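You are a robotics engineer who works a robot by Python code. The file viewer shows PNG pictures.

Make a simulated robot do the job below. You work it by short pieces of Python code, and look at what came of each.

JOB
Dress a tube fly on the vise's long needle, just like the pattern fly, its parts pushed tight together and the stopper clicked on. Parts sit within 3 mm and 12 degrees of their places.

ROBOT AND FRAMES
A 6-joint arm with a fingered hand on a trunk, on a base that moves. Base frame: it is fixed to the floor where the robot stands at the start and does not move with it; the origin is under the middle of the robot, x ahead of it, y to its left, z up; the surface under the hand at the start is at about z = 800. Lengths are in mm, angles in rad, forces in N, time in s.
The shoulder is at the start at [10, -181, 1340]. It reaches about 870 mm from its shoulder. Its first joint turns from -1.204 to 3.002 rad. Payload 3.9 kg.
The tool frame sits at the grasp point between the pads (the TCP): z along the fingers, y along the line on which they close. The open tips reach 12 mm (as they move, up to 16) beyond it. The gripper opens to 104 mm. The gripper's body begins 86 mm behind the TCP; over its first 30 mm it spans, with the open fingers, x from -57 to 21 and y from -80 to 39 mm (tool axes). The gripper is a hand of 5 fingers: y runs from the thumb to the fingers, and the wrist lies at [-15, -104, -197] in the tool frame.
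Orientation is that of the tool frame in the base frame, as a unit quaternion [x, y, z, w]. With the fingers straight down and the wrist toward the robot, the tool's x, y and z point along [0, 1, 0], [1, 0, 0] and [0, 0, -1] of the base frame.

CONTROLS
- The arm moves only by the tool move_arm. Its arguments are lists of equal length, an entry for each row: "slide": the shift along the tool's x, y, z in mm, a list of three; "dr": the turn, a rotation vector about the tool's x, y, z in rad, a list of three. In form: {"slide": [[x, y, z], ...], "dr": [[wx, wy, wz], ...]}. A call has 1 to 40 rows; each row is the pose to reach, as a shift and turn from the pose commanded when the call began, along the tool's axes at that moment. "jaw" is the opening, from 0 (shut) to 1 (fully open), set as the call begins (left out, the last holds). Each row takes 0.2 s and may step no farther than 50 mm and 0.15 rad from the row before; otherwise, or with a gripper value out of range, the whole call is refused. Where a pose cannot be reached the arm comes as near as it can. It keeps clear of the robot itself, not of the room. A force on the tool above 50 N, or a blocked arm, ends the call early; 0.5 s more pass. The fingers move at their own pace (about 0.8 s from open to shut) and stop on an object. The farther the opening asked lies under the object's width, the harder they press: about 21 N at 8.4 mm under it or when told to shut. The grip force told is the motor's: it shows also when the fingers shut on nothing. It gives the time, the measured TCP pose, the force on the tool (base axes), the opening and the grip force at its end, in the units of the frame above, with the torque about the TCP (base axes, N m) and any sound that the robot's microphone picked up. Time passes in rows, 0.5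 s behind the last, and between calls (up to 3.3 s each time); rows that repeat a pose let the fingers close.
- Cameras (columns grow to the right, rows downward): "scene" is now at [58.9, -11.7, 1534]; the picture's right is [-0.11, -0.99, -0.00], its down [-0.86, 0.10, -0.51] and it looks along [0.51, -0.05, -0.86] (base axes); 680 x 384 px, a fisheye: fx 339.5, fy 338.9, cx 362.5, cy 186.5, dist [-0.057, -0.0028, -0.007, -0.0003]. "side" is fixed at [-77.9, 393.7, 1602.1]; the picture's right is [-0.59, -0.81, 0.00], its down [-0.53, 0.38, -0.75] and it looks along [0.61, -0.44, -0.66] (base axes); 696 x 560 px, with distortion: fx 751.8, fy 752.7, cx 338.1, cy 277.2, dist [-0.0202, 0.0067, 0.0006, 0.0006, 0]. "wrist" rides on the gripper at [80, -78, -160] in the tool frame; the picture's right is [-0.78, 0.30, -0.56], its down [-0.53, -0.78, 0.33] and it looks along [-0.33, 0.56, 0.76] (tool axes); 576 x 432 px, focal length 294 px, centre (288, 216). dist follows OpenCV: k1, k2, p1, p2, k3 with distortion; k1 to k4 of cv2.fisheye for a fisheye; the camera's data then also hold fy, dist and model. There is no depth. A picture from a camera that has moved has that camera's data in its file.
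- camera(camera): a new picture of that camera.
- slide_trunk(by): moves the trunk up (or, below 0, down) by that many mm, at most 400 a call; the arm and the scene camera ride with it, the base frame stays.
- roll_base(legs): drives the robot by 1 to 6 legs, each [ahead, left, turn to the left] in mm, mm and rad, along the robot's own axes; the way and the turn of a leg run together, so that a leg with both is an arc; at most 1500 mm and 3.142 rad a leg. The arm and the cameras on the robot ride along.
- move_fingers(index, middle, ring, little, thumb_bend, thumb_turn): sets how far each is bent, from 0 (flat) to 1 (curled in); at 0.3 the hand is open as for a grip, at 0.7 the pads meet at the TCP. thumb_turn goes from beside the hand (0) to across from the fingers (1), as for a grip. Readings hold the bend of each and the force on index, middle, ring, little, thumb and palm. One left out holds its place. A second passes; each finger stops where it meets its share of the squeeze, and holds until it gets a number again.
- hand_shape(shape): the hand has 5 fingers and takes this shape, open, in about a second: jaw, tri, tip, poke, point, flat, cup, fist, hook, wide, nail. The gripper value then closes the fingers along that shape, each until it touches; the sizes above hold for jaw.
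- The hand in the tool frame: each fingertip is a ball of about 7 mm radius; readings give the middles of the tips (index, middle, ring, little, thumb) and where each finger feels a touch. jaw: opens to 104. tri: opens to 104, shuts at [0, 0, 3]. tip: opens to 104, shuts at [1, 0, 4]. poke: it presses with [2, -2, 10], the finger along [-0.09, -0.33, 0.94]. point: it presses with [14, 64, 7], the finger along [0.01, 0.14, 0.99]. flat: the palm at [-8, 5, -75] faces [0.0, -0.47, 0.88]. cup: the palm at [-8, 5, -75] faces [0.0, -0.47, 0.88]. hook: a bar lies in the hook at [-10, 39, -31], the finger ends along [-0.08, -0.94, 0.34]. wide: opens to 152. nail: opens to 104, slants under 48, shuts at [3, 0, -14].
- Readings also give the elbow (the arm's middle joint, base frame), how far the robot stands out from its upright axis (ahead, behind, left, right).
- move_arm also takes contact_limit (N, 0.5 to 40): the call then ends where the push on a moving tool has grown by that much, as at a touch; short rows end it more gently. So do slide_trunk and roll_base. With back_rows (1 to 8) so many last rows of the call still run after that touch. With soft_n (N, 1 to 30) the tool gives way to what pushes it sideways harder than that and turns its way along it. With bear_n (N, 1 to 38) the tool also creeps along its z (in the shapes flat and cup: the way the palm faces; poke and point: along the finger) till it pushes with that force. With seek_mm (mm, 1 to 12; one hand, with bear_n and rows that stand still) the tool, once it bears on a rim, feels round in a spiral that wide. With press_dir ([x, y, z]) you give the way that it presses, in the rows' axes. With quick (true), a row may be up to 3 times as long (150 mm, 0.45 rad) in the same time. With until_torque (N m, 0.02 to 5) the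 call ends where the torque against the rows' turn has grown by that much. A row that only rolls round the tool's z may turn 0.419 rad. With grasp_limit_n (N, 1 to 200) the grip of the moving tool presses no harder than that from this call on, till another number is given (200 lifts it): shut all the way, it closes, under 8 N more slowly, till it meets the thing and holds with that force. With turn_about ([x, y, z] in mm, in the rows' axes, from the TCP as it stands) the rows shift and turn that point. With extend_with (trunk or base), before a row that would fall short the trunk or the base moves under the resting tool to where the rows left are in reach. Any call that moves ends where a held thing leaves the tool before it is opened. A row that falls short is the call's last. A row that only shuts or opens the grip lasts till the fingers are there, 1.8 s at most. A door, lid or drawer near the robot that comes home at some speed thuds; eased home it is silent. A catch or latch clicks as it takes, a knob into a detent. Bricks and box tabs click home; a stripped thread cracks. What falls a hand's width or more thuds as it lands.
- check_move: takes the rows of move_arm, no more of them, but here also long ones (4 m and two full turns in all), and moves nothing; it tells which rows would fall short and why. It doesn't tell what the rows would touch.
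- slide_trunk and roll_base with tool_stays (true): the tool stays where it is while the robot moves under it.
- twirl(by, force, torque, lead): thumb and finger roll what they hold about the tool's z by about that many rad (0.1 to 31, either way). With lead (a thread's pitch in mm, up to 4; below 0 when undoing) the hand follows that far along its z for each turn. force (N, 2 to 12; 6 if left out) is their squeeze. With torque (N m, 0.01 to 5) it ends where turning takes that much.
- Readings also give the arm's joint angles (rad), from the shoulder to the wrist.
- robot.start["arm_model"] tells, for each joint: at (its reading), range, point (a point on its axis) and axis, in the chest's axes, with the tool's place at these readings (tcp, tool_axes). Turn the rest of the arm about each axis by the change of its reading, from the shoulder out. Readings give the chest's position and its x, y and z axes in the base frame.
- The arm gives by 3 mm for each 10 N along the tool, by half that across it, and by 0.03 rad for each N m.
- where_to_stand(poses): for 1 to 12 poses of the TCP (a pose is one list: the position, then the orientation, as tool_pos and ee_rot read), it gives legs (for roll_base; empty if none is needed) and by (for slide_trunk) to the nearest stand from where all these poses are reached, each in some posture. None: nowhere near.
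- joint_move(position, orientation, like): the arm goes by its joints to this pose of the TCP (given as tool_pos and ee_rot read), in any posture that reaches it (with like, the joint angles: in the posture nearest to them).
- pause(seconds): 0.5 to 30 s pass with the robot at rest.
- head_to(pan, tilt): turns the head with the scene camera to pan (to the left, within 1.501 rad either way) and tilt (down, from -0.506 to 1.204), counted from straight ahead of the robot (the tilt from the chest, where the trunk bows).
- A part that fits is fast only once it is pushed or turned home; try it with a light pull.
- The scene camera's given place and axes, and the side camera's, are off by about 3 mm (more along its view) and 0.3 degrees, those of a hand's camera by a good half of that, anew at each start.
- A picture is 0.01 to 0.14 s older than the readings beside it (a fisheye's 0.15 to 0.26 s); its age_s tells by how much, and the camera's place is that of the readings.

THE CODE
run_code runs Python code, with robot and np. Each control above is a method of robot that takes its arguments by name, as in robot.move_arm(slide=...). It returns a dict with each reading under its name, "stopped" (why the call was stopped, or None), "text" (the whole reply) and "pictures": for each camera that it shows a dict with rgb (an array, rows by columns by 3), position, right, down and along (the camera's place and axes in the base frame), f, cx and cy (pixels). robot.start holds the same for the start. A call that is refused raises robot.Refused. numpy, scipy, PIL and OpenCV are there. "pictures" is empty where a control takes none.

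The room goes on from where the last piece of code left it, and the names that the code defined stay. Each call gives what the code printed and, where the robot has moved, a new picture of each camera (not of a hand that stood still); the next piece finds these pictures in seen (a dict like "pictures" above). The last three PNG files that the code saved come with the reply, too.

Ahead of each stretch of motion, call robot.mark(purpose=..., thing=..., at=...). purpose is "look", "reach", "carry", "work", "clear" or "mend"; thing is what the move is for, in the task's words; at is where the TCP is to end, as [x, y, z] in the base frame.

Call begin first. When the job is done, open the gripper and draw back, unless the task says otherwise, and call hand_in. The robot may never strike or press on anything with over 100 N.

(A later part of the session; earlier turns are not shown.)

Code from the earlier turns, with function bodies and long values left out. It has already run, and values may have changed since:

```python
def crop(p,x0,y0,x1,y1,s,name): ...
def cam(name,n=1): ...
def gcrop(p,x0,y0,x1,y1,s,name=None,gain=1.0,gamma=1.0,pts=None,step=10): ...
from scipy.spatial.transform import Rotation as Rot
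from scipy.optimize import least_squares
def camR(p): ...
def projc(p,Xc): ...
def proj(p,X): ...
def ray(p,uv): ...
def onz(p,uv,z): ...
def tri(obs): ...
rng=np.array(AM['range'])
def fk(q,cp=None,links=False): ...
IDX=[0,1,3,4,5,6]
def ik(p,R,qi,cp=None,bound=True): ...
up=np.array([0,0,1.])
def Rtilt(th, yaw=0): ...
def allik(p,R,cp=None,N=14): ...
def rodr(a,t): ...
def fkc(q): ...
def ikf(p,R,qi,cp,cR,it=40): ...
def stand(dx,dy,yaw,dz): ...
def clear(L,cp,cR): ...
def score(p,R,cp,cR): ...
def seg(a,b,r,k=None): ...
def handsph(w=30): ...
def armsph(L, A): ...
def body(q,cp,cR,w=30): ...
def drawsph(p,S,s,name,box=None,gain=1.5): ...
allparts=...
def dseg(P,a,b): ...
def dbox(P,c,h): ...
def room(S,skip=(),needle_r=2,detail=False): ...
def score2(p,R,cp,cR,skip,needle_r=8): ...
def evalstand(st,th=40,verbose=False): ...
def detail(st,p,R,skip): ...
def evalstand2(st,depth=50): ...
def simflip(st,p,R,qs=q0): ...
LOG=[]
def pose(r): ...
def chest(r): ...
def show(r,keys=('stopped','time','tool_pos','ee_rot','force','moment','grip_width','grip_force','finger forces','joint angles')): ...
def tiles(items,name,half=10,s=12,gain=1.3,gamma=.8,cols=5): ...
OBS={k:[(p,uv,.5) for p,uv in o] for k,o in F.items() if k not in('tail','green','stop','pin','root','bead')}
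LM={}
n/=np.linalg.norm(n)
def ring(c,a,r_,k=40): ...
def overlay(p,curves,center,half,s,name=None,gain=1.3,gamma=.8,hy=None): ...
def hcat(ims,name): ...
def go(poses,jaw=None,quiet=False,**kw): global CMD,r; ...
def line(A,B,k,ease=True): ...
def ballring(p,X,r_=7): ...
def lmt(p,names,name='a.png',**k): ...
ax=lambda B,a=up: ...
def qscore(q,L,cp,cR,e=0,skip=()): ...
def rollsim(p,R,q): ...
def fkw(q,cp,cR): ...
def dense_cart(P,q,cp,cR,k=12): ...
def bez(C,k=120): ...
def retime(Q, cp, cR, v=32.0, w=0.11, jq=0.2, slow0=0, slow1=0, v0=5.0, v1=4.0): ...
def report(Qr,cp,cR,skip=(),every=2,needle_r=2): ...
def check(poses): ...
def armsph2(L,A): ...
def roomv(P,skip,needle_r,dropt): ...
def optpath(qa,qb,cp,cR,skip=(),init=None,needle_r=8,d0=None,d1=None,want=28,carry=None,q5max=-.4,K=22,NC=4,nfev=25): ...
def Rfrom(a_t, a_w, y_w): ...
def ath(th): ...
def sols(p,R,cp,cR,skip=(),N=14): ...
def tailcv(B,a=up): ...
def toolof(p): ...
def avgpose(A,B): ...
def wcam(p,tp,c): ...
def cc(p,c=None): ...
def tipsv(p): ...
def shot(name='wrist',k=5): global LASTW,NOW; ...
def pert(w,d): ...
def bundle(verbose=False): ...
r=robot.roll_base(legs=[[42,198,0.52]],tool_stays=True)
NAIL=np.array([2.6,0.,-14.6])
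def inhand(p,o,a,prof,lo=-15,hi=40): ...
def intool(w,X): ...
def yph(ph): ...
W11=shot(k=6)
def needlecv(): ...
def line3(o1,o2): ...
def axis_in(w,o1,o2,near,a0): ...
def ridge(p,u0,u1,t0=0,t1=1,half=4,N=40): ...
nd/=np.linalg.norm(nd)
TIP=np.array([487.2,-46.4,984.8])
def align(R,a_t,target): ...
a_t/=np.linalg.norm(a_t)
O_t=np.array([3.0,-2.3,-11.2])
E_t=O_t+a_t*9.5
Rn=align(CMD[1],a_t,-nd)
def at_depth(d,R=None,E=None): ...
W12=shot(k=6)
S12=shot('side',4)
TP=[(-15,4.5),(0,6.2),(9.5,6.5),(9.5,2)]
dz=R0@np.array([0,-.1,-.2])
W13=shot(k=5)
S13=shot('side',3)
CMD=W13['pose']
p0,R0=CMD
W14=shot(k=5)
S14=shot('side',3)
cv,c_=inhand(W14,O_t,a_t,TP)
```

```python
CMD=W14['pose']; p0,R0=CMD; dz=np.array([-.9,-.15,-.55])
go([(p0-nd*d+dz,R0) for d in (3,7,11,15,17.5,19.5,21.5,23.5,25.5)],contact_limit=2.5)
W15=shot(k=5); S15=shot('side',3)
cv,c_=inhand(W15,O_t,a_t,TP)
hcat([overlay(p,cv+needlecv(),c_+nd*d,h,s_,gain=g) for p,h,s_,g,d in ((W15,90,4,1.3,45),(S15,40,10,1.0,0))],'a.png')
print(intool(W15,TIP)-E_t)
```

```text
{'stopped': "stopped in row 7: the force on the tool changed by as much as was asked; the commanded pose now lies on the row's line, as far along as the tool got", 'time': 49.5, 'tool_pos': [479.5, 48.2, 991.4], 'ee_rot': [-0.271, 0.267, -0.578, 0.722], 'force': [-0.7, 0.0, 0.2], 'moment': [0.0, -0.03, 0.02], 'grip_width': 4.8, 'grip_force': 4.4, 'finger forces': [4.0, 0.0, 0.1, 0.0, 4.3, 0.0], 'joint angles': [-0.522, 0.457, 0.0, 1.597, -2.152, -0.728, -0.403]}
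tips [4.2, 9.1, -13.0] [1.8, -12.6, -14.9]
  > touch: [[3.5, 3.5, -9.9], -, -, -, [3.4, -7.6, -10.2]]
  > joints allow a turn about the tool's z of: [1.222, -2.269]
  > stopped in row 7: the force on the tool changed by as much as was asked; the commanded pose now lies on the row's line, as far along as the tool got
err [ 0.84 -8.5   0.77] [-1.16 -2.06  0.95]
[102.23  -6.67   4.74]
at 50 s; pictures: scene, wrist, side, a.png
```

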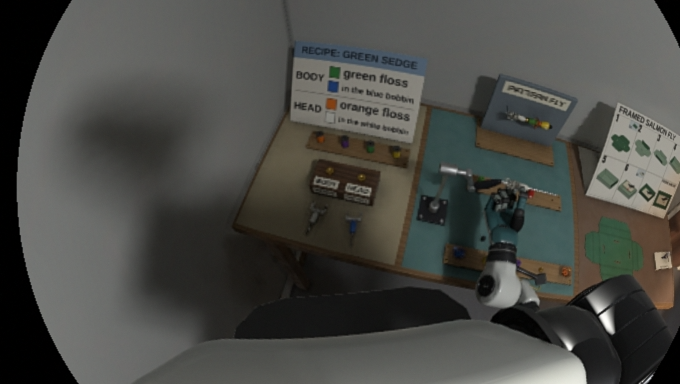

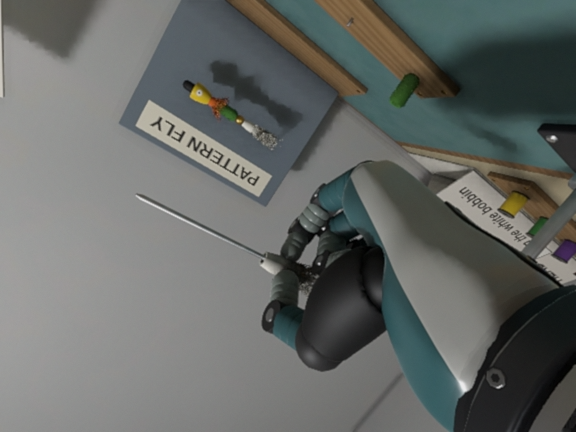

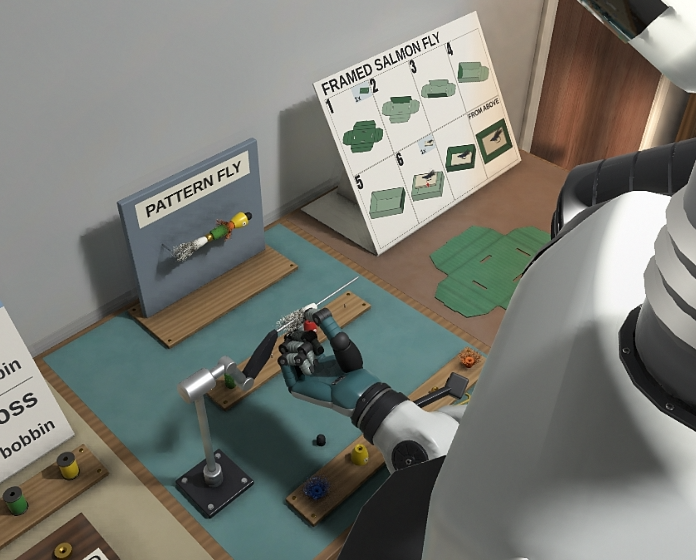

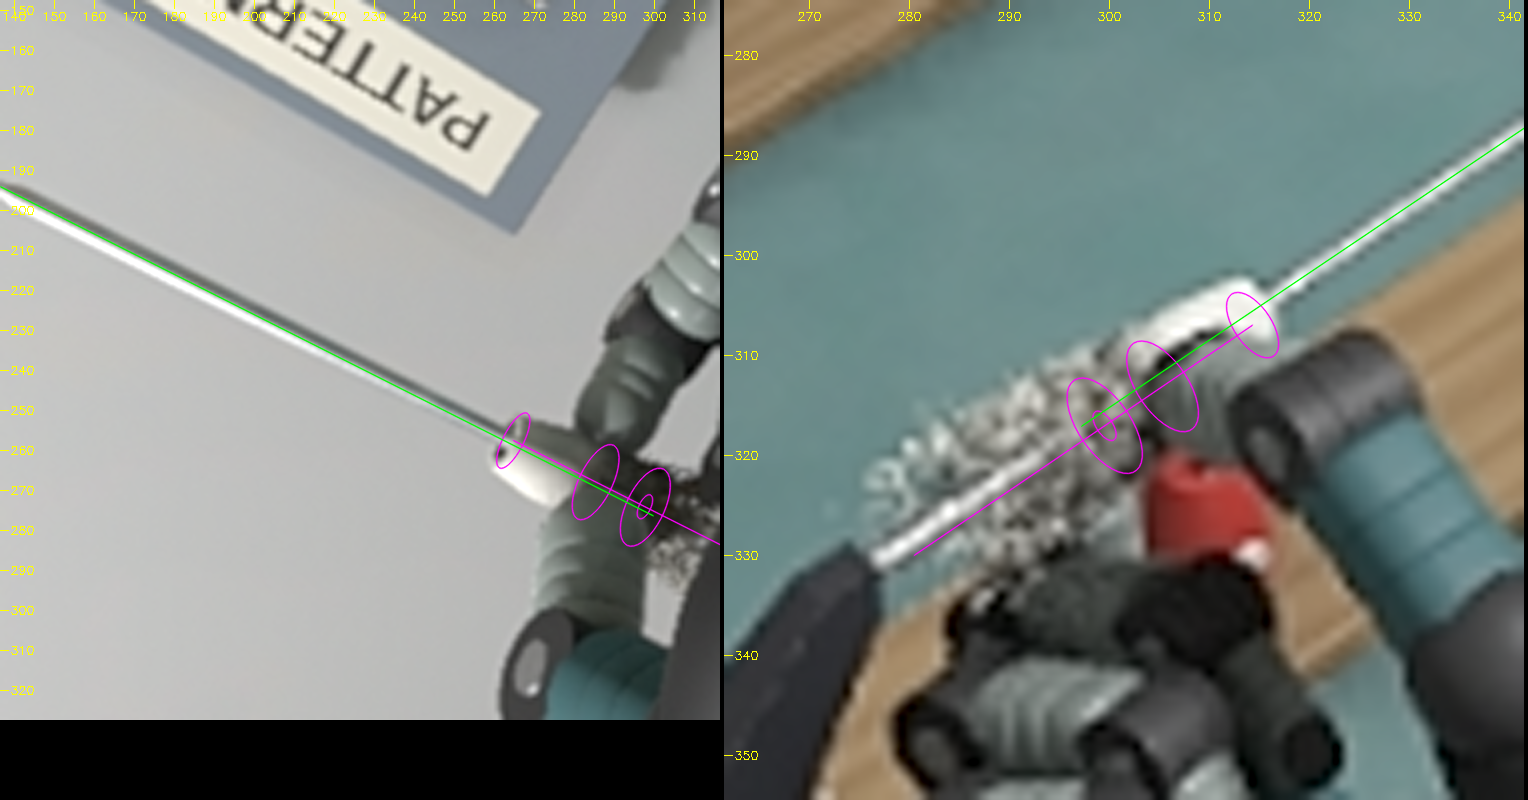

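```python
OBS['tip']+= [(W14,(168.6,211.2),.8),(W15,(135.8,195.0),.8)]
pt,Rt=W15['pose']
T=W15['tips']; cv=[(pt+Rt@t,1) for t in T]
overlay(S15,cv,pt+Rt@np.array([-20,0,-50]),55,10,'a.png',gain=1.5,gamma=.7)
tiles([(p,uv,'tip') for p,uv,s in OBS['tip'][3:]],'b.png',half=12,s=12,gain=1,gamma=1,cols=3); print(T)
```

```text
[[  4.2   9.1 -13. ]
 [ -9.1  -2.9 -55. ]
 [-25.2  -4.8 -63.4]
 [-35.7  -7.2 -68.4]
 [  1.8 -12.6 -14.9]]
at 50 s; pictures: a.png, b.png
```

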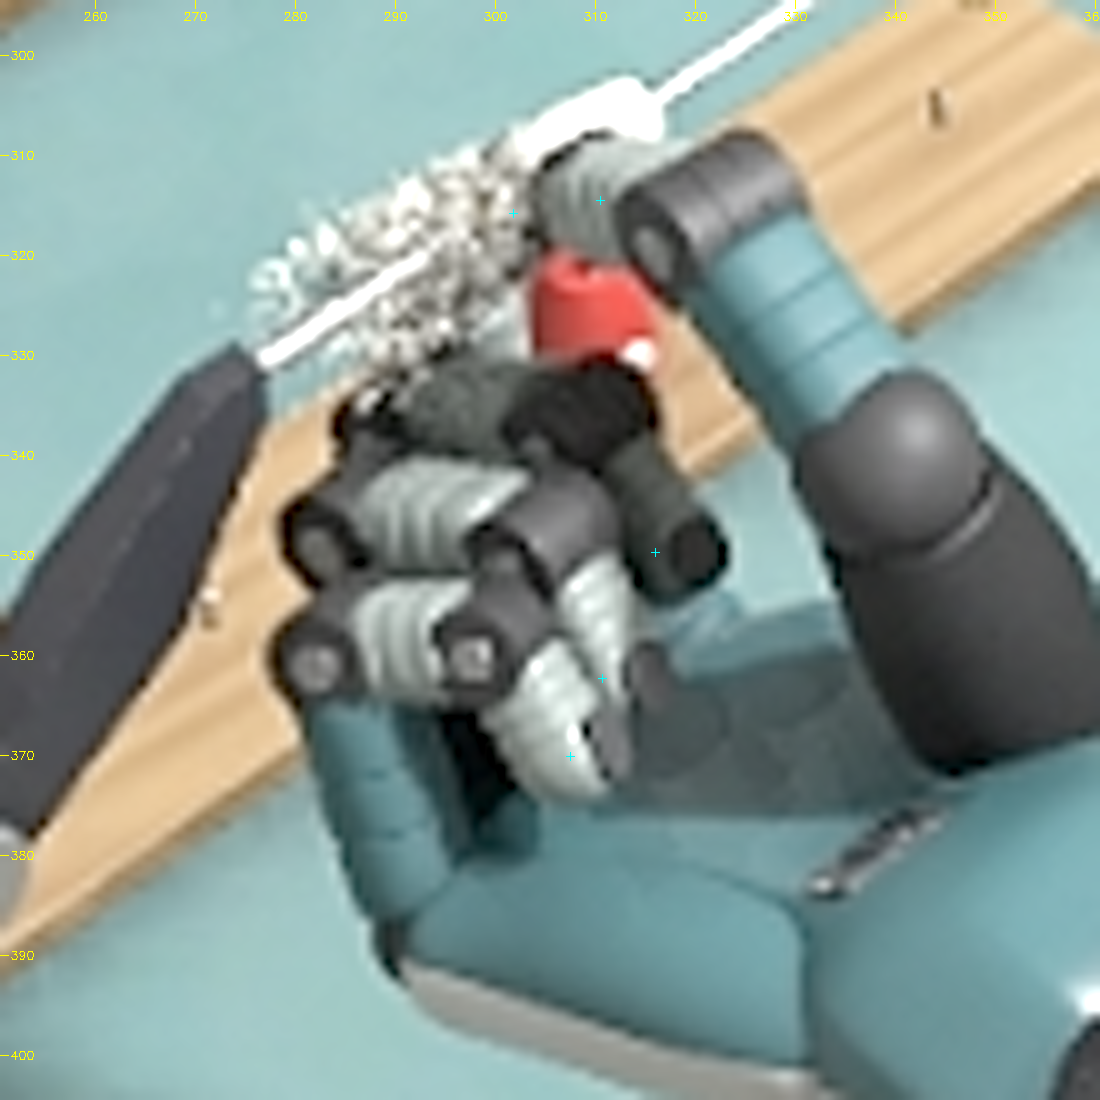

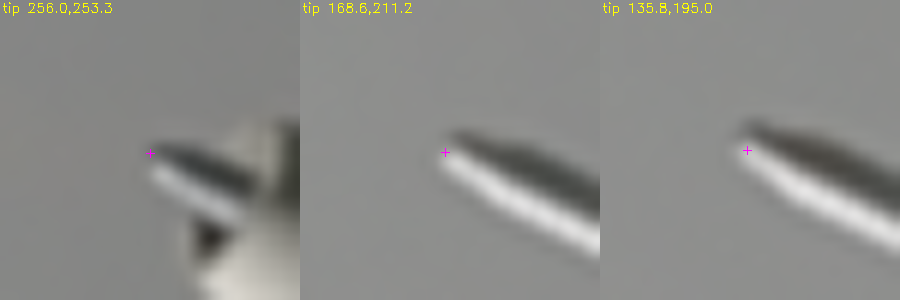

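```python
OBS['tip'][3:]=[(W13,(256.1,253.6),.7),(W14,(168.8,210.6),.7),(W15,(135.3,194.0),.7)]
def onx(p,uv,x):
    q=cc(p); pt,Rt=p['w']['pose']; o=Rt.T@(q['position']-pt); d=Rt.T@ray(q,np.array(uv,float)); return o+d*(x-o[0])/d[0]
KNK={'lDIP':((297.6,360.2),-45),'lPIP':((282.3,361),-50),'lMCP':((290,390),-55),'rDIP':((300.5,351.5),-33.5),'rPIP':((282.3,349.5),-35.5),'mDIP':((304,340),-17)}
for k,(uv,x) in KNK.items():
    X=onx(S15,uv,x); print(k,X,[round((X-NAIL)@ath(t)-7*np.cos(np.radians(t)),1) for t in (25,30,35,40)])
cp,cR=chest(r)
for th in (25,30,35):
    for ph in (-30,-15,0,30,45,60,75):
        R=Rfrom(ath(th),-nd,yph(ph)); print(th,ph,[[(a,b[IDX]) for a,b in sols(p-R@NAIL,R,cp,cR,('needle',),6)][:1] for p in (TIP+nd*25,TIP-nd*45)])
```

```text
lDIP [-45.   -13.93 -51.01] [np.float64(6.5), np.float64(1.7), np.float64(-3.2), np.float64(-8.1)]
lPIP [-50.     8.78 -45.39] [np.float64(-0.7), np.float64(-5.7), np.float64(-10.7), np.float64(-15.6)]
lMCP [-55.    17.34 -80.37] [np.float64(28.9), np.float64(22.1), np.float64(15.1), np.float64(8.0)]
rDIP [-33.5   -9.95 -45.15] [np.float64(6.1), np.float64(2.3), np.float64(-1.4), np.float64(-5.2)]
rPIP [-35.5   20.68 -35.74] [np.float64(-3.3), np.float64(-6.8), np.float64(-10.3), np.float64(-13.7)]
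mDIP [-17.    -2.47 -37.3 ] [np.float64(5.9), np.float64(3.8), np.float64(1.6), np.float64(-0.6)]
25 -30 [[(0.3, array([-0.06,  0.39,  1.86, -0.54, -1.7 , -0.39]))], [(0.32, array([ 0.05,  0.13,  1.81, -0.8 , -1.69, -0.49]))]]
25 -15 [[(0.47, array([-0.17,  0.39,  1.91, -0.66, -1.54, -0.14]))], [(0.27, array([-0.06,  0.12,  1.87, -0.91, -1.5 , -0.26]))]]
25 0 [[(0.61, array([-0.27,  0.39,  1.9 , -0.84, -1.38,  0.16]))], [(0.24, array([-0.16,  0.11,  1.87, -1.06, -1.33,  0.04]))]]
25 30 [[(0.64, array([-0.37,  0.38,  1.75, -1.29, -1.24,  0.89]))], [(0.33, array([-0.28,  0.15,  1.73, -1.48, -1.19,  0.8 ]))]]
25 45 [[(0.61, array([-0.36,  0.37,  1.62, -1.5 , -1.29,  1.25]))], [(0.37, array([-0.28,  0.17,  1.62, -1.68, -1.25,  1.17]))]]
25 60 [[(0.32, array([-0.31,  0.36,  1.47, -1.68, -1.39,  1.58]))], [(0.38, array([-0.24,  0.18,  1.47, -1.84, -1.38,  1.51]))]]
25 75 [[(0.03, array([-0.23,  0.34,  1.3 , -1.8 , -1.55,  1.88]))], [(0.09, array([-0.16,  0.19,  1.3 , -1.95, -1.55,  1.81]))]]
30 -30 [[(0.25, array([-0.05,  0.43,  1.88, -0.44, -1.76, -0.33]))], [(0.26, array([ 0.07,  0.16,  1.83, -0.71, -1.75, -0.45]))]]
30 -15 [[(0.42, array([-0.17,  0.44,  1.95, -0.55, -1.59, -0.09]))], [(0.34, array([-0.05,  0.15,  1.9 , -0.81, -1.56, -0.24]))]]
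30 0 [[(0.56, array([-0.28,  0.43,  1.95, -0.72, -1.41,  0.19]))], [(0.28, array([-0.16,  0.13,  1.92, -0.96, -1.36,  0.03]))]]
30 30 [[(0.71, array([-0.41,  0.42,  1.8 , -1.2 , -1.21,  0.91]))], [(0.36, array([-0.31,  0.16,  1.79, -1.4 , -1.15,  0.8 ]))]]
30 45 [[(0.73, array([-0.41,  0.4 ,  1.68, -1.45, -1.24,  1.29]))], [(0.39, array([-0.32,  0.19,  1.67, -1.63, -1.19,  1.2 ]))]]
30 60 [[(0.44, array([-0.36,  0.39,  1.52, -1.65, -1.34,  1.63]))], [(0.43, array([-0.28,  0.2 ,  1.53, -1.82, -1.31,  1.55]))]]
30 75 [[(0.15, array([-0.28,  0.36,  1.34, -1.79, -1.49,  1.93]))], [(0.21, array([-0.21,  0.21,  1.35, -1.95, -1.48,  1.86]))]]
35 -30 [[(0.2, array([-0.04,  0.48,  1.9 , -0.33, -1.81, -0.27]))], [(0.19, array([ 0.08,  0.2 ,  1.85, -0.61, -1.81, -0.41]))]]
35 -15 [[(0.38, array([-0.18,  0.49,  1.98, -0.43, -1.63, -0.03]))], [(0.39, array([-0.04,  0.18,  1.94, -0.71, -1.61, -0.21]))]]
35 0 [[(0.51, array([-0.3 ,  0.49,  2.  , -0.61, -1.44,  0.24]))], [(0.35, array([-0.16,  0.16,  1.97, -0.86, -1.4 ,  0.04]))]]
35 30 [[(0.66, array([-0.45,  0.46,  1.86, -1.12, -1.19,  0.95]))], [(0.4, array([-0.34,  0.19,  1.85, -1.31, -1.12,  0.8 ]))]]
35 45 [[(0.7, array([-0.45,  0.44,  1.72, -1.39, -1.2 ,  1.33]))], [(0.43, array([-0.36,  0.21,  1.73, -1.57, -1.14,  1.22]))]]
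35 60 [[(0.58, array([-0.41,  0.42,  1.57, -1.62, -1.29,  1.68]))], [(0.46, array([-0.33,  0.23,  1.58, -1.79, -1.25,  1.59]))]]
35 75 [[(0.3, array([-0.33,  0.39,  1.38, -1.79, -1.44,  1.99]))], [(0.28, array([-0.26,  0.23,  1.4 , -1.94, -1.42,  1.91]))]]
at 50 s; pictures: none, as the robot has not moved
```

```python
bundle()
def handsph(w=22):
    h=w/2+8
    S=seg((3.5,h,-14),(4,h+15,-19),8)+seg((4,h+15,-19),(6,h+30,-34),9)+seg((6,h+30,-34),(10,32,-72),11)
    S+=seg((2,-h,-15),(1,-h-21,-16),9)+seg((1,-h-21,-16),(0,-h-25,-48),11)+seg((0,-h-25,-50),(0,-32,-90),17)
    for tip_,dip,pip,mcp in (((-9,-4,-50),(-10,3,-34),(-11,26,-30),(-10,30,-72)),((-25,-6,-58),(-26,-5,-42),(-28,24,-35),(-29,25,-76)),((-36,-8,-64),(-38,-9,-48),(-43,12,-44),(-48,17,-80))):
        S+=seg(tip_,dip,7.5)+seg(dip,pip,8)+seg(pip,mcp,9)
    for x in (5,-17,-40): S+=seg((x,18,-90),(-15+(x+17)*.6,-45,-125),18)
    S+=seg((-15,-50,-130),(-15,-104,-197),38)
    S+=[np.r_[85,-85,-170,25]]+seg((85,-90,-178),(10,-105,-198),14)
    return np.array(S)
HS=handsph(22); TH=25; NAIL=np.array([3.,-1.,-14.4])
RZ=807.8
print({k:LM[k] for k in ('tip','bead','orange','yellow','red','pin')})
gp={'bead':np.r_[LM['bead'][:2],RZ+7.6],'green':np.r_[(LM['pin']-n*75)[:2],RZ+16],'orange':np.r_[LM['orange'][:2],RZ+7.6],'yellow':np.r_[LM['yellow'][:2],RZ+11]}
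allparts['green']=(gp['green'][0],gp['green'][1],808,26,7); allparts['orange']=(403,-183,808,22,13); allparts['blue']=(355,114,808,22,13); allparts['purple']=(379,-34,808,26,7)
for k,ps in {'bead':(-75,-60,-45,-30,0,20,40),'green':(20,30,40,50,60),'orange':(-75,-60,-40,-20,0,20,40),'yellow':(-60,-45,-30,0,15,30)}.items():
    for psi in ps:
        R=Rtilt(TH,psi); p=gp[k]-R@NAIL; o=sols(p,R,cp,cR,(k,),6)
        if not o: print(k,psi,'none'); continue
        H,Ar=body(o[0][1],cp,cR,24); a=room(Ar,(k,),8,True); h=room(H,(k,'table'),8,True)
        print(k,psi,o[0][0],o[0][1][IDX],min(a,key=a.get),min(a.values()),'|',min(h,key=h.get),min(h.values()))
```

```text
wrist [ 1.21  0.04  0.08  1.95 -1.45 -0.95] side [ 0.24  0.32 -3.03 -2.32 -0.05 -1.34] cost 22.1
{'tip': array([486.89, -46.2 , 985.  ]), 'bead': array([ 390.72, -108.65,  817.89]), 'orange': array([ 402.81, -183.07,  818.16]), 'yellow': array([366.5 ,  39.62, 829.52]), 'red': array([591.71, -37.71, 830.26]), 'pin': array([579.36,  36.48, 814.24])}
bead -75 0.41 [-0.74  0.51  1.81 -0.47 -1.02  2.43] parts 93.8 | parts 7.1
bead -60 0.31 [-0.85  0.63  1.78 -0.51 -0.77  2.44] table 98.9 | parts 15.1
bead -45 0.22 [-0.93  0.76  1.7  -0.66 -0.52  2.55] table 99.8 | parts 10.8
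bead -30 -0.09 [-0.99  0.96  1.55 -1.18 -0.28  3.09] table 98.4 | parts 5.5
bead 0 0.06 [-0.94  1.26  1.46 -2.81 -0.26 -1.67] parts 81.3 | parts 3.0
bead 20 0.09 [-0.82  1.24  1.45  2.77 -0.46 -1.25] parts 70.0 | parts 7.7
bead 40 0.52 [-0.62  1.15  1.36  2.34 -0.8  -1.17] parts 64.9 | parts 19.8
green 20 -0.1 [ 0.1   0.56  1.36  1.09 -0.9  -0.16] needle -16.3 | needle -7.7
green 30 -0.01 [ 0.19  0.57  1.24  1.21 -1.03 -0.41] needle -7.1 | needle -3.3
green 40 0.07 [ 0.31  0.56  1.09  1.26 -1.17 -0.64] needle 1.0 | needle 3.4
green 50 0.17 [ 0.45  0.53  0.89  1.25 -1.31 -0.86] needle 10.7 | needle 12.3
green 60 0.15 [ 0.67  0.49  0.55  1.17 -1.42 -1.14] needle 30.9 | needle 23.2
orange -75 0.28 [-0.87  0.76  1.71 -0.38 -0.87  2.68] table 96.2 | parts 25.0
orange -60 0.18 [-0.97  0.86  1.62 -0.57 -0.61  2.8 ] table 98.9 | parts 33.0
orange -40 0.09 [-1.06  1.07  1.42 -1.29 -0.33 -2.8 ] table 99.6 | parts 46.4
orange -20 0.12 [-1.04  1.24  1.3  -2.27 -0.33 -1.93] table 96.5 | parts 59.6
orange 0 -0.15 [-0.91  1.25  1.24 -3.01 -0.47 -1.47] table 92.5 | parts 65.1
orange 20 0.13 [-0.71  1.19  1.14  2.74 -0.74 -1.3 ] table 91.7 | parts 57.8
orange 40 0.54 [-0.44  1.1   0.99  2.33 -1.09 -1.32] table 91.7 | parts 46.4
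yellow -60 0.24 [-0.61  0.06  1.89 -0.71 -0.91  1.94] table 102.2 | parts 17.9
yellow -45 0.48 [-0.67  0.18  1.91 -0.57 -0.74  1.77] table 103.0 | parts 14.9
yellow -30 0.43 [-0.72  0.31  1.92 -0.38 -0.58  1.57] table 101.7 | parts 9.1
yellow 0 0.23 [-0.76  0.59  1.95  0.33 -0.38  0.84] parts 81.8 | parts 6.0
yellow 15 0.23 [-0.74  0.76  1.95  0.84 -0.38  0.34] parts 72.5 | parts 9.0
yellow 30 0.34 [-0.67  0.89  1.9   1.34 -0.49 -0.18] parts 66.4 | parts 15.6
at 50 s; pictures: none, as the robot has not moved
```

```python
CMD=W15['pose']; cp,cR=chest(r); qa=ikf(*CMD,np.array(r['joint angles']),cp,cR)[0]
back=-CMD[1][:,2]
Ql=dense_cart([CMD,(CMD[0]+back*32,CMD[1])],qa,cp,cR)
Rb=Rtilt(TH,40); Gb=gp['bead']-Rb@NAIL; PG=(Gb+up*32,Rb)
qb=ikf(*PG,np.array([-.62,1.15,0,1.36,2.34,-.8,-1.17]),cp,cR)[0]; print(qb)
Q=[qa]+Ql+optpath(Ql[-1],qb,cp,cR,skip=('bead',),want=35,d0=back,d1=-up,nfev=30)[1:]
rows,Qr=retime(Q,cp,cR,slow0=10,v0=3,jq=.24); report(Qr,cp,cR,('bead',),every=3); print(len(rows)); check(rows[:40])
```

```text
[-0.78  1.34  0.    1.43  2.64 -0.71 -1.3 ]
len 277 straight 215 clear [27 34 42 49 52 51 50 52 47 47 46 42 38 36 34 33 32 33 36 43 45 31] torso 287 q5 -0.4
0 [478.  49. 989.] [-0.52  0.46  1.58 -2.16 -0.73 -0.38] torso 308 arm table 63.0 hand needle 7.4
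3 [471.  48. 982.] [-0.52  0.45  1.57 -2.19 -0.75 -0.36] torso 304 arm table 60.9 hand needle 14.0
6 [455.  47. 965.] [-0.57  0.41  1.61 -2.14 -0.7  -0.36] torso 289 arm table 73.1 hand needle 33.2
9 [442.  35. 956.] [-0.7   0.45  1.78 -1.79 -0.53 -0.45] torso 290 arm table 115.1 hand needle 46.6
12 [434.  15. 946.] [-0.83  0.59  1.92 -1.38 -0.44 -0.48] torso 318 arm parts 147.6 hand needle 56.7
15 [435.   1. 932.] [-0.92  0.77  2.01 -0.93 -0.4  -0.51] torso 355 arm needle 151.7 hand needle 54.8
18 [440.  -3. 911.] [-0.95  0.95  2.08 -0.42 -0.4  -0.57] torso 394 arm needle 126.0 hand needle 57.1
21 [440.  -3. 886.] [-0.93  1.13  2.11  0.14 -0.41 -0.68] torso 432 arm needle 94.2 hand parts 50.6
24 [429.  -5. 866.] [-0.88  1.28  2.1   0.75 -0.43 -0.84] torso 467 arm needle 65.6 hand parts 43.1
27 [409. -15. 856.] [-0.82  1.4   2.04  1.38 -0.48 -1.05] torso 493 arm needle 46.9 hand parts 38.0
30 [390. -32. 857.] [-0.79  1.49  1.9   1.97 -0.55 -1.27] torso 508 arm needle 45.0 hand parts 33.0
33 [386. -60. 860.] [-0.81  1.52  1.7   2.42 -0.64 -1.41] torso 510 arm needle 70.0 hand parts 33.7
36 [390. -97. 851.] [-0.83  1.46  1.51  2.64 -0.71 -1.41] torso 507 arm needle 116.9 hand parts 46.3
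39 [ 389. -107.  836.] [-0.79  1.36  1.43  2.65 -0.72 -1.31] torso 501 arm parts 99.6 hand table 39.8
40 [ 389. -106.  833.] [-0.78  1.34  1.43  2.64 -0.71 -1.3 ] torso 500 arm parts 96.2 hand table 37.0
41
would fall short: row 28, 29, 30, 39 (row 28: the arm can't take that pose from this posture; short by 8.0 mm and 0.105 rad; another posture of the arm reaches the last pose; with extend_with the robot looks for a place from which the rows are in reach)
fingertips at the last pose, as now bent (base frame): [[395.0, -102.0, 849.0], [410.0, -129.0, 882.0], [423.0, -142.0, 883.0], [431.0, -151.0, 883.0], [383.0, -120.0, 851.0]]
at 50 s; pictures: scene, wrist, side
```

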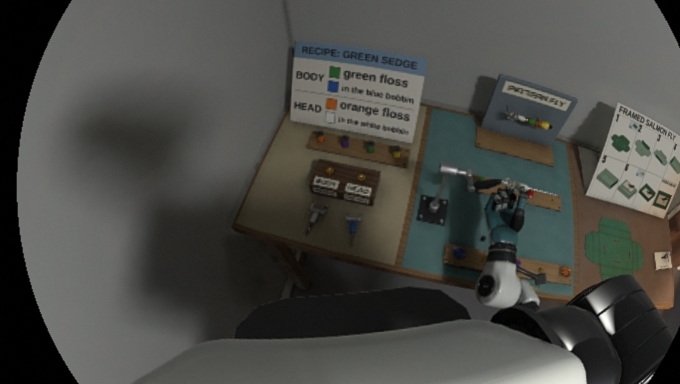

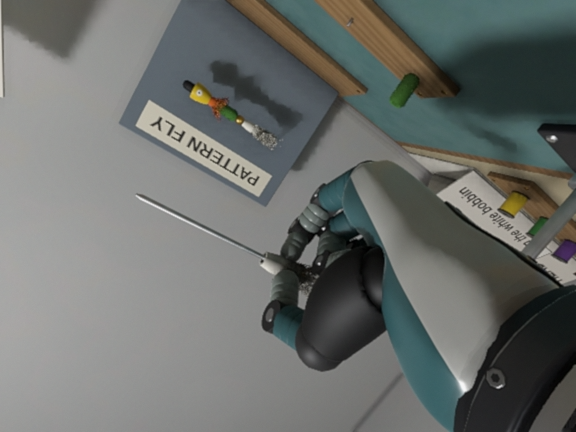

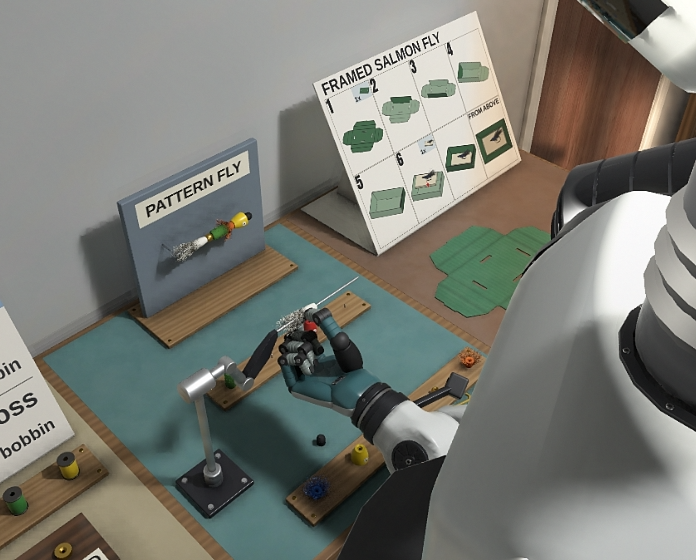

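```python
def jac(q):
    a,B,L,A=fkc(q); return np.vstack([np.cross(A,a-L).T/300,A.T])
def cond(q): J=jac(q); return np.linalg.svd(J,compute_uv=False)[-1]*np.sign(np.linalg.det(J))
print(np.array([cond(q) for q in Qr])*100)
for x in LOG: print(round(cond(np.array(x['joint angles']))*100,1),end=' ')
print()
for k,ps in {'bead':(-75,-60,-45,40,55),'green':(40,50,60),'orange':(-75,-60,40,55),'yellow':(-60,-45,-30,15,30)}.items():
    for psi in ps:
        R=Rtilt(TH,psi); p=gp[k]-R@NAIL; o=sols(p,R,cp,cR,(k,),6)
        if o:
            q2=ikf(p+up*30,R,o[0][1],cp,cR); print(k,psi,round(cond(o[0][1])*100,1),round(cond(q2[0])*100,1),q2[0][IDX],round(q2[1],1))
```

```text
[-31.73 -31.9  -32.08 -32.31 -32.89 -32.85 -31.09 -28.46 -25.51 -22.56 -19.73 -17.02 -14.41 -11.89  -9.51  -7.38  -5.71  -4.66  -4.25  -4.3   -4.6   -4.95
  -5.23  -5.37  -5.38  -5.34  -5.39  -5.58  -5.8   -5.99  -6.23  -6.51  -6.81  -7.19  -7.71  -8.48  -9.58 -10.82 -11.95 -12.84 -13.4 ]
-29.8 -26.1 -26.2 -32.0 -17.2 -35.1 -4.1 -2.1 -2.1 -13.8 -30.3 -31.2 -31.7 -31.7 -31.7 
bead -75 -37.3 -31.5 [-0.81  0.59  1.93 -0.41 -1.1   2.46] 0.0
bead -60 -28.1 -24.6 [-0.94  0.74  1.9  -0.47 -0.85  2.52] 0.0
bead -45 -16.6 -15.3 [-1.06  0.93  1.81 -0.66 -0.61  2.72] 0.0
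bead 40 -19.7 -13.8 [-0.77  1.32  1.42  2.62 -0.72 -1.29] 0.0
bead 55 -20.7 -17.7 [-0.57  1.21  1.37  2.28 -0.99 -1.24] 0.0
green 40 -23.1 -26.5 [ 0.26  0.6   1.23  1.27 -1.2  -0.53] 0.0
green 50 -17.1 -22.2 [ 0.39  0.57  1.06  1.27 -1.35 -0.74] 0.0
green 60 -5.9 -15.9 [ 0.54  0.54  0.86  1.22 -1.48 -0.96] 0.0
orange -75 -31.2 -20.8 [-1.    0.92  1.82 -0.33 -0.94  2.82] 0.0
orange -60 -20.8 -14.1 [-1.15  1.07  1.73 -0.56 -0.71  3.03] 0.0
orange 40 -16.4 -15.7 [-0.61  1.24  1.1   2.53 -1.01 -1.35] 0.0
orange 55 -13.5 -15.4 [-0.39  1.15  1.02  2.22 -1.27 -1.39] 0.0
yellow -60 -32.4 -34.4 [-0.63  0.06  2.   -0.67 -0.99  1.86] 0.0
yellow -45 -28.3 -31.2 [-0.7   0.2   2.03 -0.52 -0.82  1.72] 0.0
yellow -30 -25.0 -26.7 [-0.77  0.36  2.04 -0.34 -0.66  1.58] 0.0
yellow 15 -19.4 -17.0 [-0.83  0.87  2.03  0.68 -0.32  0.59] 0.0
yellow 30 -17.6 -14.2 [-0.77  1.04  2.    1.29 -0.36 -0.01] 0.0
at 50 s; pictures: none, as the robot has not moved
```

```python
def optpath(qa,qb,cp,cR,skip=(),init=None,needle_r=8,d0=None,d1=None,want=28,carry=None,q5max=-.4,K=22,NC=4,nfev=25,cmin=.12):
    from math import comb
    N=NC+1; t=np.linspace(0,1,K)[:,None]; Bm=np.hstack([comb(N,i)*t**i*(1-t)**(N-i) for i in range(N+1)])
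    C0=np.array([qa+(qb-qa)*i/N for i in range(1,N)]) if init is None else np.array(init)
    Hs=HS[::2] if carry is None else np.vstack([HS[::2],carry])
    def ev(x):
        C=np.zeros((NC,7)); C[:,IDX]=x.reshape(NC,6); C=np.vstack([qa,C,qb]); Q=Bm@C
        P=[];Rs=[];S=[];tc=[];J=[]
        for q in Q:
            a,B,L,A=fkc(q); p=cp+cR@a;R=cR@B; Lw=cp+L@cR.T
            P.append(p);Rs.append(R); tc.append(clear(Lw,cp,cR)); J.append(np.vstack([np.cross(A,a-L).T/300,A.T]))
            S.append(np.vstack([np.c_[p+Hs[:,:3]@R.T,Hs[:,3]],armsph2(Lw,A@cR.T)]))
        S=np.array(S); d=(roomv(S[:,:,:3].reshape(-1,3),skip,needle_r,0).reshape(K,-1)-S[:,:,3]).min(1)
        J=np.array(J); cn=-np.linalg.svd(J,compute_uv=False)[:,-1]*np.sign(np.linalg.det(J))
        return C,Q,np.array(P),np.array(Rs),d,np.array(tc),cn
    _,_,_,_,de,tce,cne=ev(C0[:,IDX].ravel()); tt=t[:,0]
    wd=np.minimum(want,np.minimum(de[0]+tt*150,de[-1]+(1-tt)*150)); wt=min(215,tce[0],tce[-1]); wc=min(cmin,cne[0],cne[-1])
    def f(x):
        C,Q,P,Rs,d,tc,cn=ev(x); dP=np.diff(P,axis=0)
        o=[dP.ravel()*.5,np.diff(Rs,axis=0).ravel()*70,np.diff(Q,axis=0).ravel()*35,np.diff(P,2,axis=0).ravel()*1.,
           3*np.maximum(0,wd-d),1.5*np.maximum(0,wt-tc),300*np.maximum(0,Q[:,5]-max(q5max,qa[5],qb[5])),1500*np.maximum(0,wc-cn),
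           300*np.maximum(0,.12-np.minimum(Q-rng[:,0],rng[:,1]-Q)[:,IDX]).ravel()]
        if d0 is not None: o.append(3*(dP[0]-d0*max(4,dP[0]@d0)))
        if d1 is not None: o.append(3*(dP[-1]-d1*max(4,dP[-1]@d1)))
        return np.concatenate(o)
    s=least_squares(f,C0[:,IDX].ravel(),max_nfev=nfev,ftol=1e-3)
    C,Q,P,Rs,d,tc,cn=ev(s.x); print('len',round(np.linalg.norm(np.diff(P,axis=0),axis=1).sum()),'straight',round(np.linalg.norm(P[-1]-P[0])),'clear',d.round().astype(int),'torso',round(tc.min()),'cond',cn.min().round(2))
    return list(bez(C))
Rb=Rtilt(TH,-62); Gb=gp['bead']-Rb@NAIL; PG=(Gb+up*30,Rb)
qb=ikf(*PG,np.array([-.94,.74,0,1.9,-.47,-.85,2.5]),cp,cR)[0]; print(qb)
Q=[qa]+Ql+optpath(Ql[-1],qb,cp,cR,skip=('bead',),want=35,d0=back,d1=-up,nfev=30)[1:]
rows,Qr=retime(Q,cp,cR,slow0=10,v0=3,w=.135); report(Qr,cp,cR,('bead',),every=3); print(len(rows)); check(rows[:40])
print(np.array([np.linalg.norm(Rot.from_matrix(R@CMD[1].T).as_rotvec()) for p,R in rows]))
```

```text
[-0.92  0.72  0.    1.9  -0.46 -0.88  2.5 ]
len 226 straight 216 clear [27 34 36 37 40 40 40 38 36 36 42 48 49 44 41 40 40 40 40 39 35 29] torso 226 cond 0.26
0 [478.  49. 989.] [-0.52  0.46  1.58 -2.16 -0.73 -0.38] torso 308 arm table 63.0 hand needle 7.4
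3 [471.  48. 982.] [-0.52  0.45  1.57 -2.19 -0.75 -0.36] torso 304 arm table 60.9 hand needle 14.1
6 [453.  46. 964.] [-0.52  0.37  1.53 -2.24 -0.81 -0.23] torso 280 arm table 56.7 hand vise 36.4
9 [444.  35. 954.] [-0.5   0.26  1.52 -2.17 -0.88  0.02] torso 250 arm table 57.3 hand vise 36.4
12 [436.  15. 944.] [-0.5   0.21  1.54 -2.05 -0.93  0.26] torso 234 arm table 62.2 hand table 30.0
15 [430.  -7. 932.] [-0.5   0.17  1.59 -1.9  -0.97  0.49] torso 226 arm table 69.3 hand table 24.0
18 [423. -28. 918.] [-0.52  0.17  1.66 -1.71 -1.01  0.72] torso 227 arm table 79.5 hand table 26.6
21 [416. -48. 903.] [-0.56  0.19  1.73 -1.49 -1.04  0.96] torso 238 arm table 93.6 hand table 48.8
24 [409. -68. 888.] [-0.62  0.26  1.81 -1.26 -1.07  1.23] torso 260 arm table 111.3 hand parts 41.1
27 [403. -86. 874.] [-0.7   0.38  1.89 -1.   -1.09  1.55] torso 294 arm parts 126.5 hand parts 37.9
30 [ 397. -100.  859.] [-0.8   0.53  1.93 -0.74 -1.07  1.93] torso 335 arm parts 129.2 hand parts 38.1
33 [ 394. -107.  841.] [-0.89  0.67  1.93 -0.53 -0.97  2.32] torso 369 arm parts 129.3 hand parts 36.1
36 [ 394. -107.  831.] [-0.92  0.72  1.9  -0.46 -0.88  2.5 ] torso 383 arm parts 126.9 hand parts 31.7
37
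would fall short: row 30, 31, 32, 33, 34, 35, 36, 37 (row 30: joint 1, 6 at its end (1 is at the shoulder); short by 1.0 mm and 0.873 rad; another posture of the arm reaches the last pose; with extend_with the robot looks for a place from which the rows are in reach)
fingertips at the last pose, as now bent (base frame): [[397.0, -117.0, 845.0], [366.0, -125.0, 877.0], [351.0, -134.0, 878.0], [340.0, -140.0, 878.0], [382.0, -101.0, 846.0]]
[0.   0.   0.   0.   0.   0.04 0.14 0.27 0.4  0.54 0.67 0.8  0.94 1.07 1.2  1.33 1.46 1.6  1.73 1.86 1.99 2.12 2.26 2.39 2.52 2.65 2.78 2.91 3.04 3.11 2.98
 2.85 2.73 2.62 2.54 2.49 2.46]
at 50 s; pictures: scene, wrist, side
```

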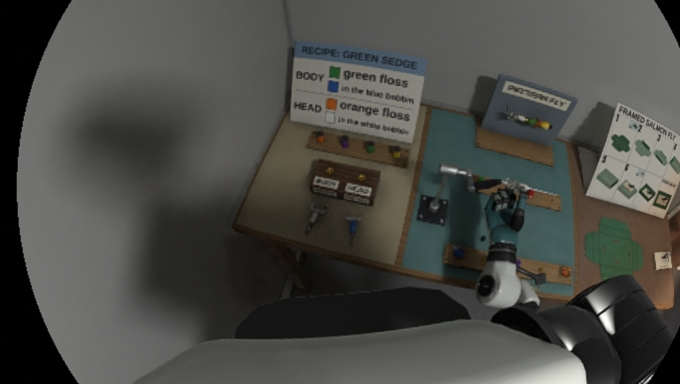

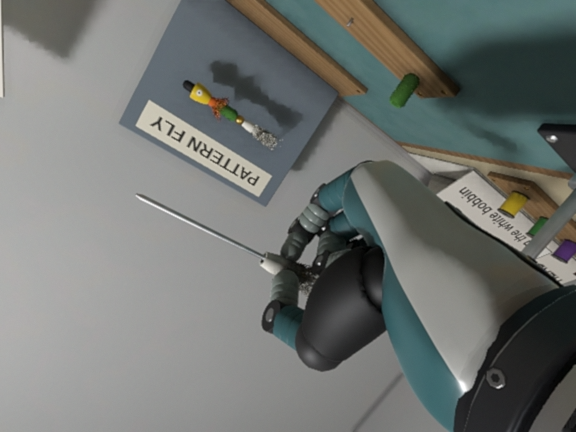

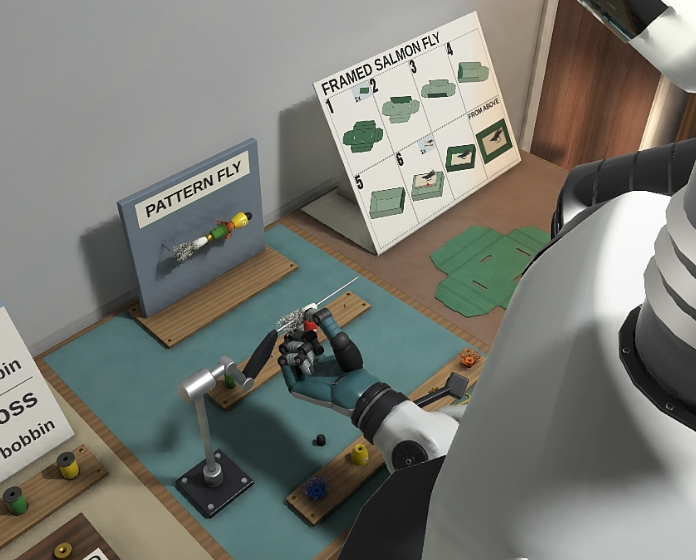

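```python
def rel(poses):
    p0,R0=CMD; sl=[];dr=[];prev=np.zeros(3)
    for p,R in poses:
        w=Rot.from_matrix(R0.T@R).as_rotvec(); t=np.linalg.norm(w)
        if t>1.5:
            w2=w*(t-2*np.pi)/t
            if np.linalg.norm(w2-prev)<np.linalg.norm(w-prev): w=w2
        prev=w; sl.append((R0.T@(p-p0)).tolist()); dr.append(w.tolist())
    return sl,dr
def check(poses):
    sl,dr=rel(poses); print('max steps',np.linalg.norm(np.diff(np.vstack([[0,0,0],sl]),axis=0),axis=1).max().round(1),np.linalg.norm(np.diff(np.vstack([[0,0,0],dr]),axis=0),axis=1).max().round(3))
    print(robot.check_move(slide=sl,dr=dr)['text'].split('\n')[0])
def go(poses,jaw=None,quiet=False,**kw):
    global CMD,r
    sl,dr=rel(poses); a=dict(slide=sl,dr=dr,**kw)
    if jaw is not None: a['jaw']=jaw
    r=robot.move_arm(**a); LOG.append(r)
    CMD=(poses[-1][0].copy(),poses[-1][1].copy()) if not r['stopped'] and not any(k in kw for k in('bear_n','soft_n')) else pose(r)
    if not quiet:
        show(r); pm,Rm=pose(r); print('err',pm-poses[-1][0],Rot.from_matrix(Rm@poses[-1][1].T).as_rotvec()*1000)
    return r
CAMS=np.array([[85,-85,-170,25.],[50,-97,-187,16]])
Q=[qa]+Ql+optpath(Ql[-1],qb,cp,cR,skip=('bead',),want=35,d0=back,d1=-up,nfev=30,carry=CAMS)[1:]
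rows,Qr=retime(Q,cp,cR,slow0=10,v0=3,w=.125); report(Qr,cp,cR,('bead',),every=4); print(len(rows)); check(rows[:40])
```

```text
len 227 straight 216 clear [27 34 37 38 39 38 37 36 35 36 41 49 51 47 44 42 41 41 41 39 35 29] torso 229 cond 0.26
0 [478.  49. 989.] [-0.52  0.46  1.58 -2.16 -0.73 -0.38] torso 308 arm table 63.0 hand needle 7.4
4 [463.  47. 973.] [-0.53  0.43  1.55 -2.22 -0.76 -0.33] torso 299 arm table 59.5 hand needle 23.8
8 [446.  41. 958.] [-0.52  0.3   1.54 -2.19 -0.83 -0.09] torso 260 arm table 60.6 hand vise 36.3
12 [433.  18. 946.] [-0.53  0.22  1.58 -2.05 -0.88  0.21] torso 236 arm table 72.2 hand table 41.9
16 [423. -10. 932.] [-0.56  0.19  1.65 -1.85 -0.93  0.51] torso 229 arm table 85.0 hand table 39.4
20 [416. -37. 915.] [-0.59  0.2   1.73 -1.61 -0.97  0.81] torso 236 arm table 98.4 hand table 46.2
24 [409. -61. 896.] [-0.64  0.26  1.81 -1.34 -1.02  1.13] torso 258 arm table 114.5 hand parts 47.6
28 [402. -83. 877.] [-0.72  0.38  1.89 -1.04 -1.06  1.53] torso 294 arm parts 129.0 hand parts 39.8
32 [ 397. -101.  858.] [-0.83  0.56  1.93 -0.74 -1.04  2.  ] torso 340 arm parts 130.7 hand parts 38.8
36 [ 394. -107.  836.] [-0.91  0.7   1.92 -0.5  -0.92  2.42] torso 376 arm parts 128.5 hand parts 35.1
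38 [ 394. -107.  831.] [-0.92  0.72  1.9  -0.46 -0.88  2.5 ] torso 383 arm parts 126.9 hand parts 31.7
39
max steps 11.1 0.139
every row is in reach
at 50 s; pictures: scene, wrist, side
```

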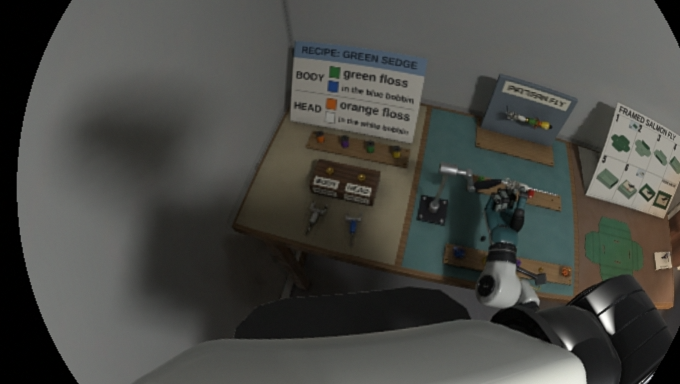

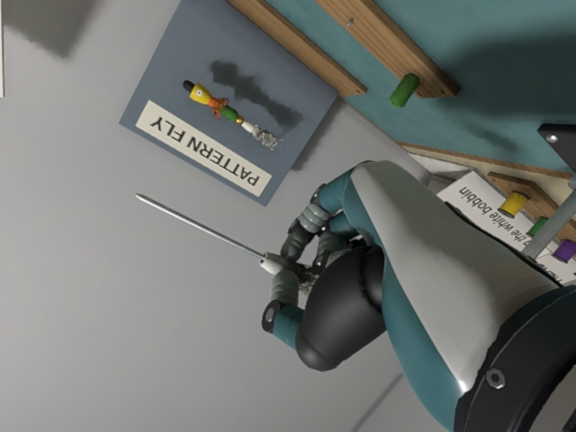

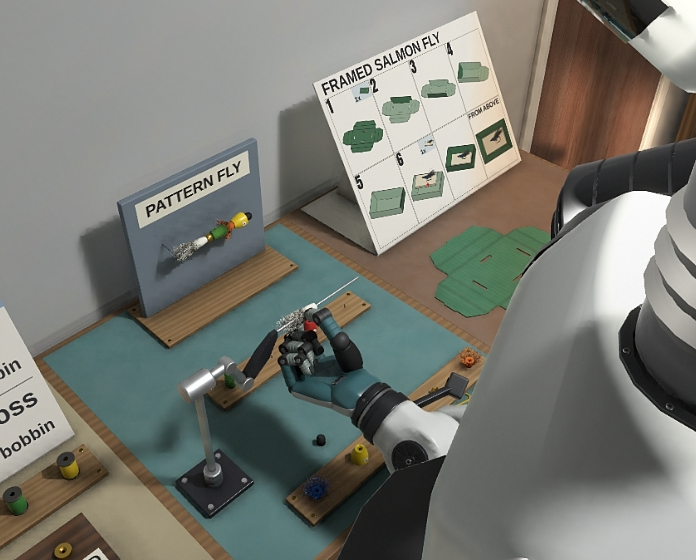

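```python
robot.mark(purpose="clear",thing="tail on the needle",at=(CMD[0]+back*32).tolist())
go([CMD],jaw=0.22,quiet=True); print(r['grip_width'],r['force'])
robot.mark(purpose="reach",thing="gold bead",at=Gb.tolist())
go(rows)
W16=shot(k=6); S16=shot('side',3)
B0=np.r_[LM['bead'][:2],RZ]
def beadcv(B,a=up): return [ring(B+a*5,a,5.8),ring(B+a*10,a,3)]
overlay(W16,beadcv(B0)+[(ballring(W16,X),1) for X in tipsv(W16)],B0+up*15,55,8,'a.png'); lmt(W16,LM.keys(),'c.png',half=12,s=10)
```

```text
23.4 [0.6, 0.2, 0.1]
{'stopped': None, 'time': 59.2, 'tool_pos': [393.6, -109.2, 831.9], 'ee_rot': [0.926, 0.311, 0.204, -0.07], 'force': [0.4, 0.0, 0.1], 'moment': [0.02, 0.03, -0.02], 'grip_width': 23.4, 'grip_force': 0.0, 'finger forces': [0.1, 0.0, 0.1, 0.0, 0.0, 0.0], 'joint angles': [-0.932, 0.721, 0.0, 1.927, -0.459, -0.902, 2.503]}
tips [3.1, 19.2, -13.5] [1.9, -19.7, -14.6]
  > joints allow a turn about the tool's z of: [0.873, -0.698]
err [-0.4  -1.79  0.82] [ 1.14  3.04 -1.71]
at 59 s; pictures: scene, wrist, side, a.png, c.png
```

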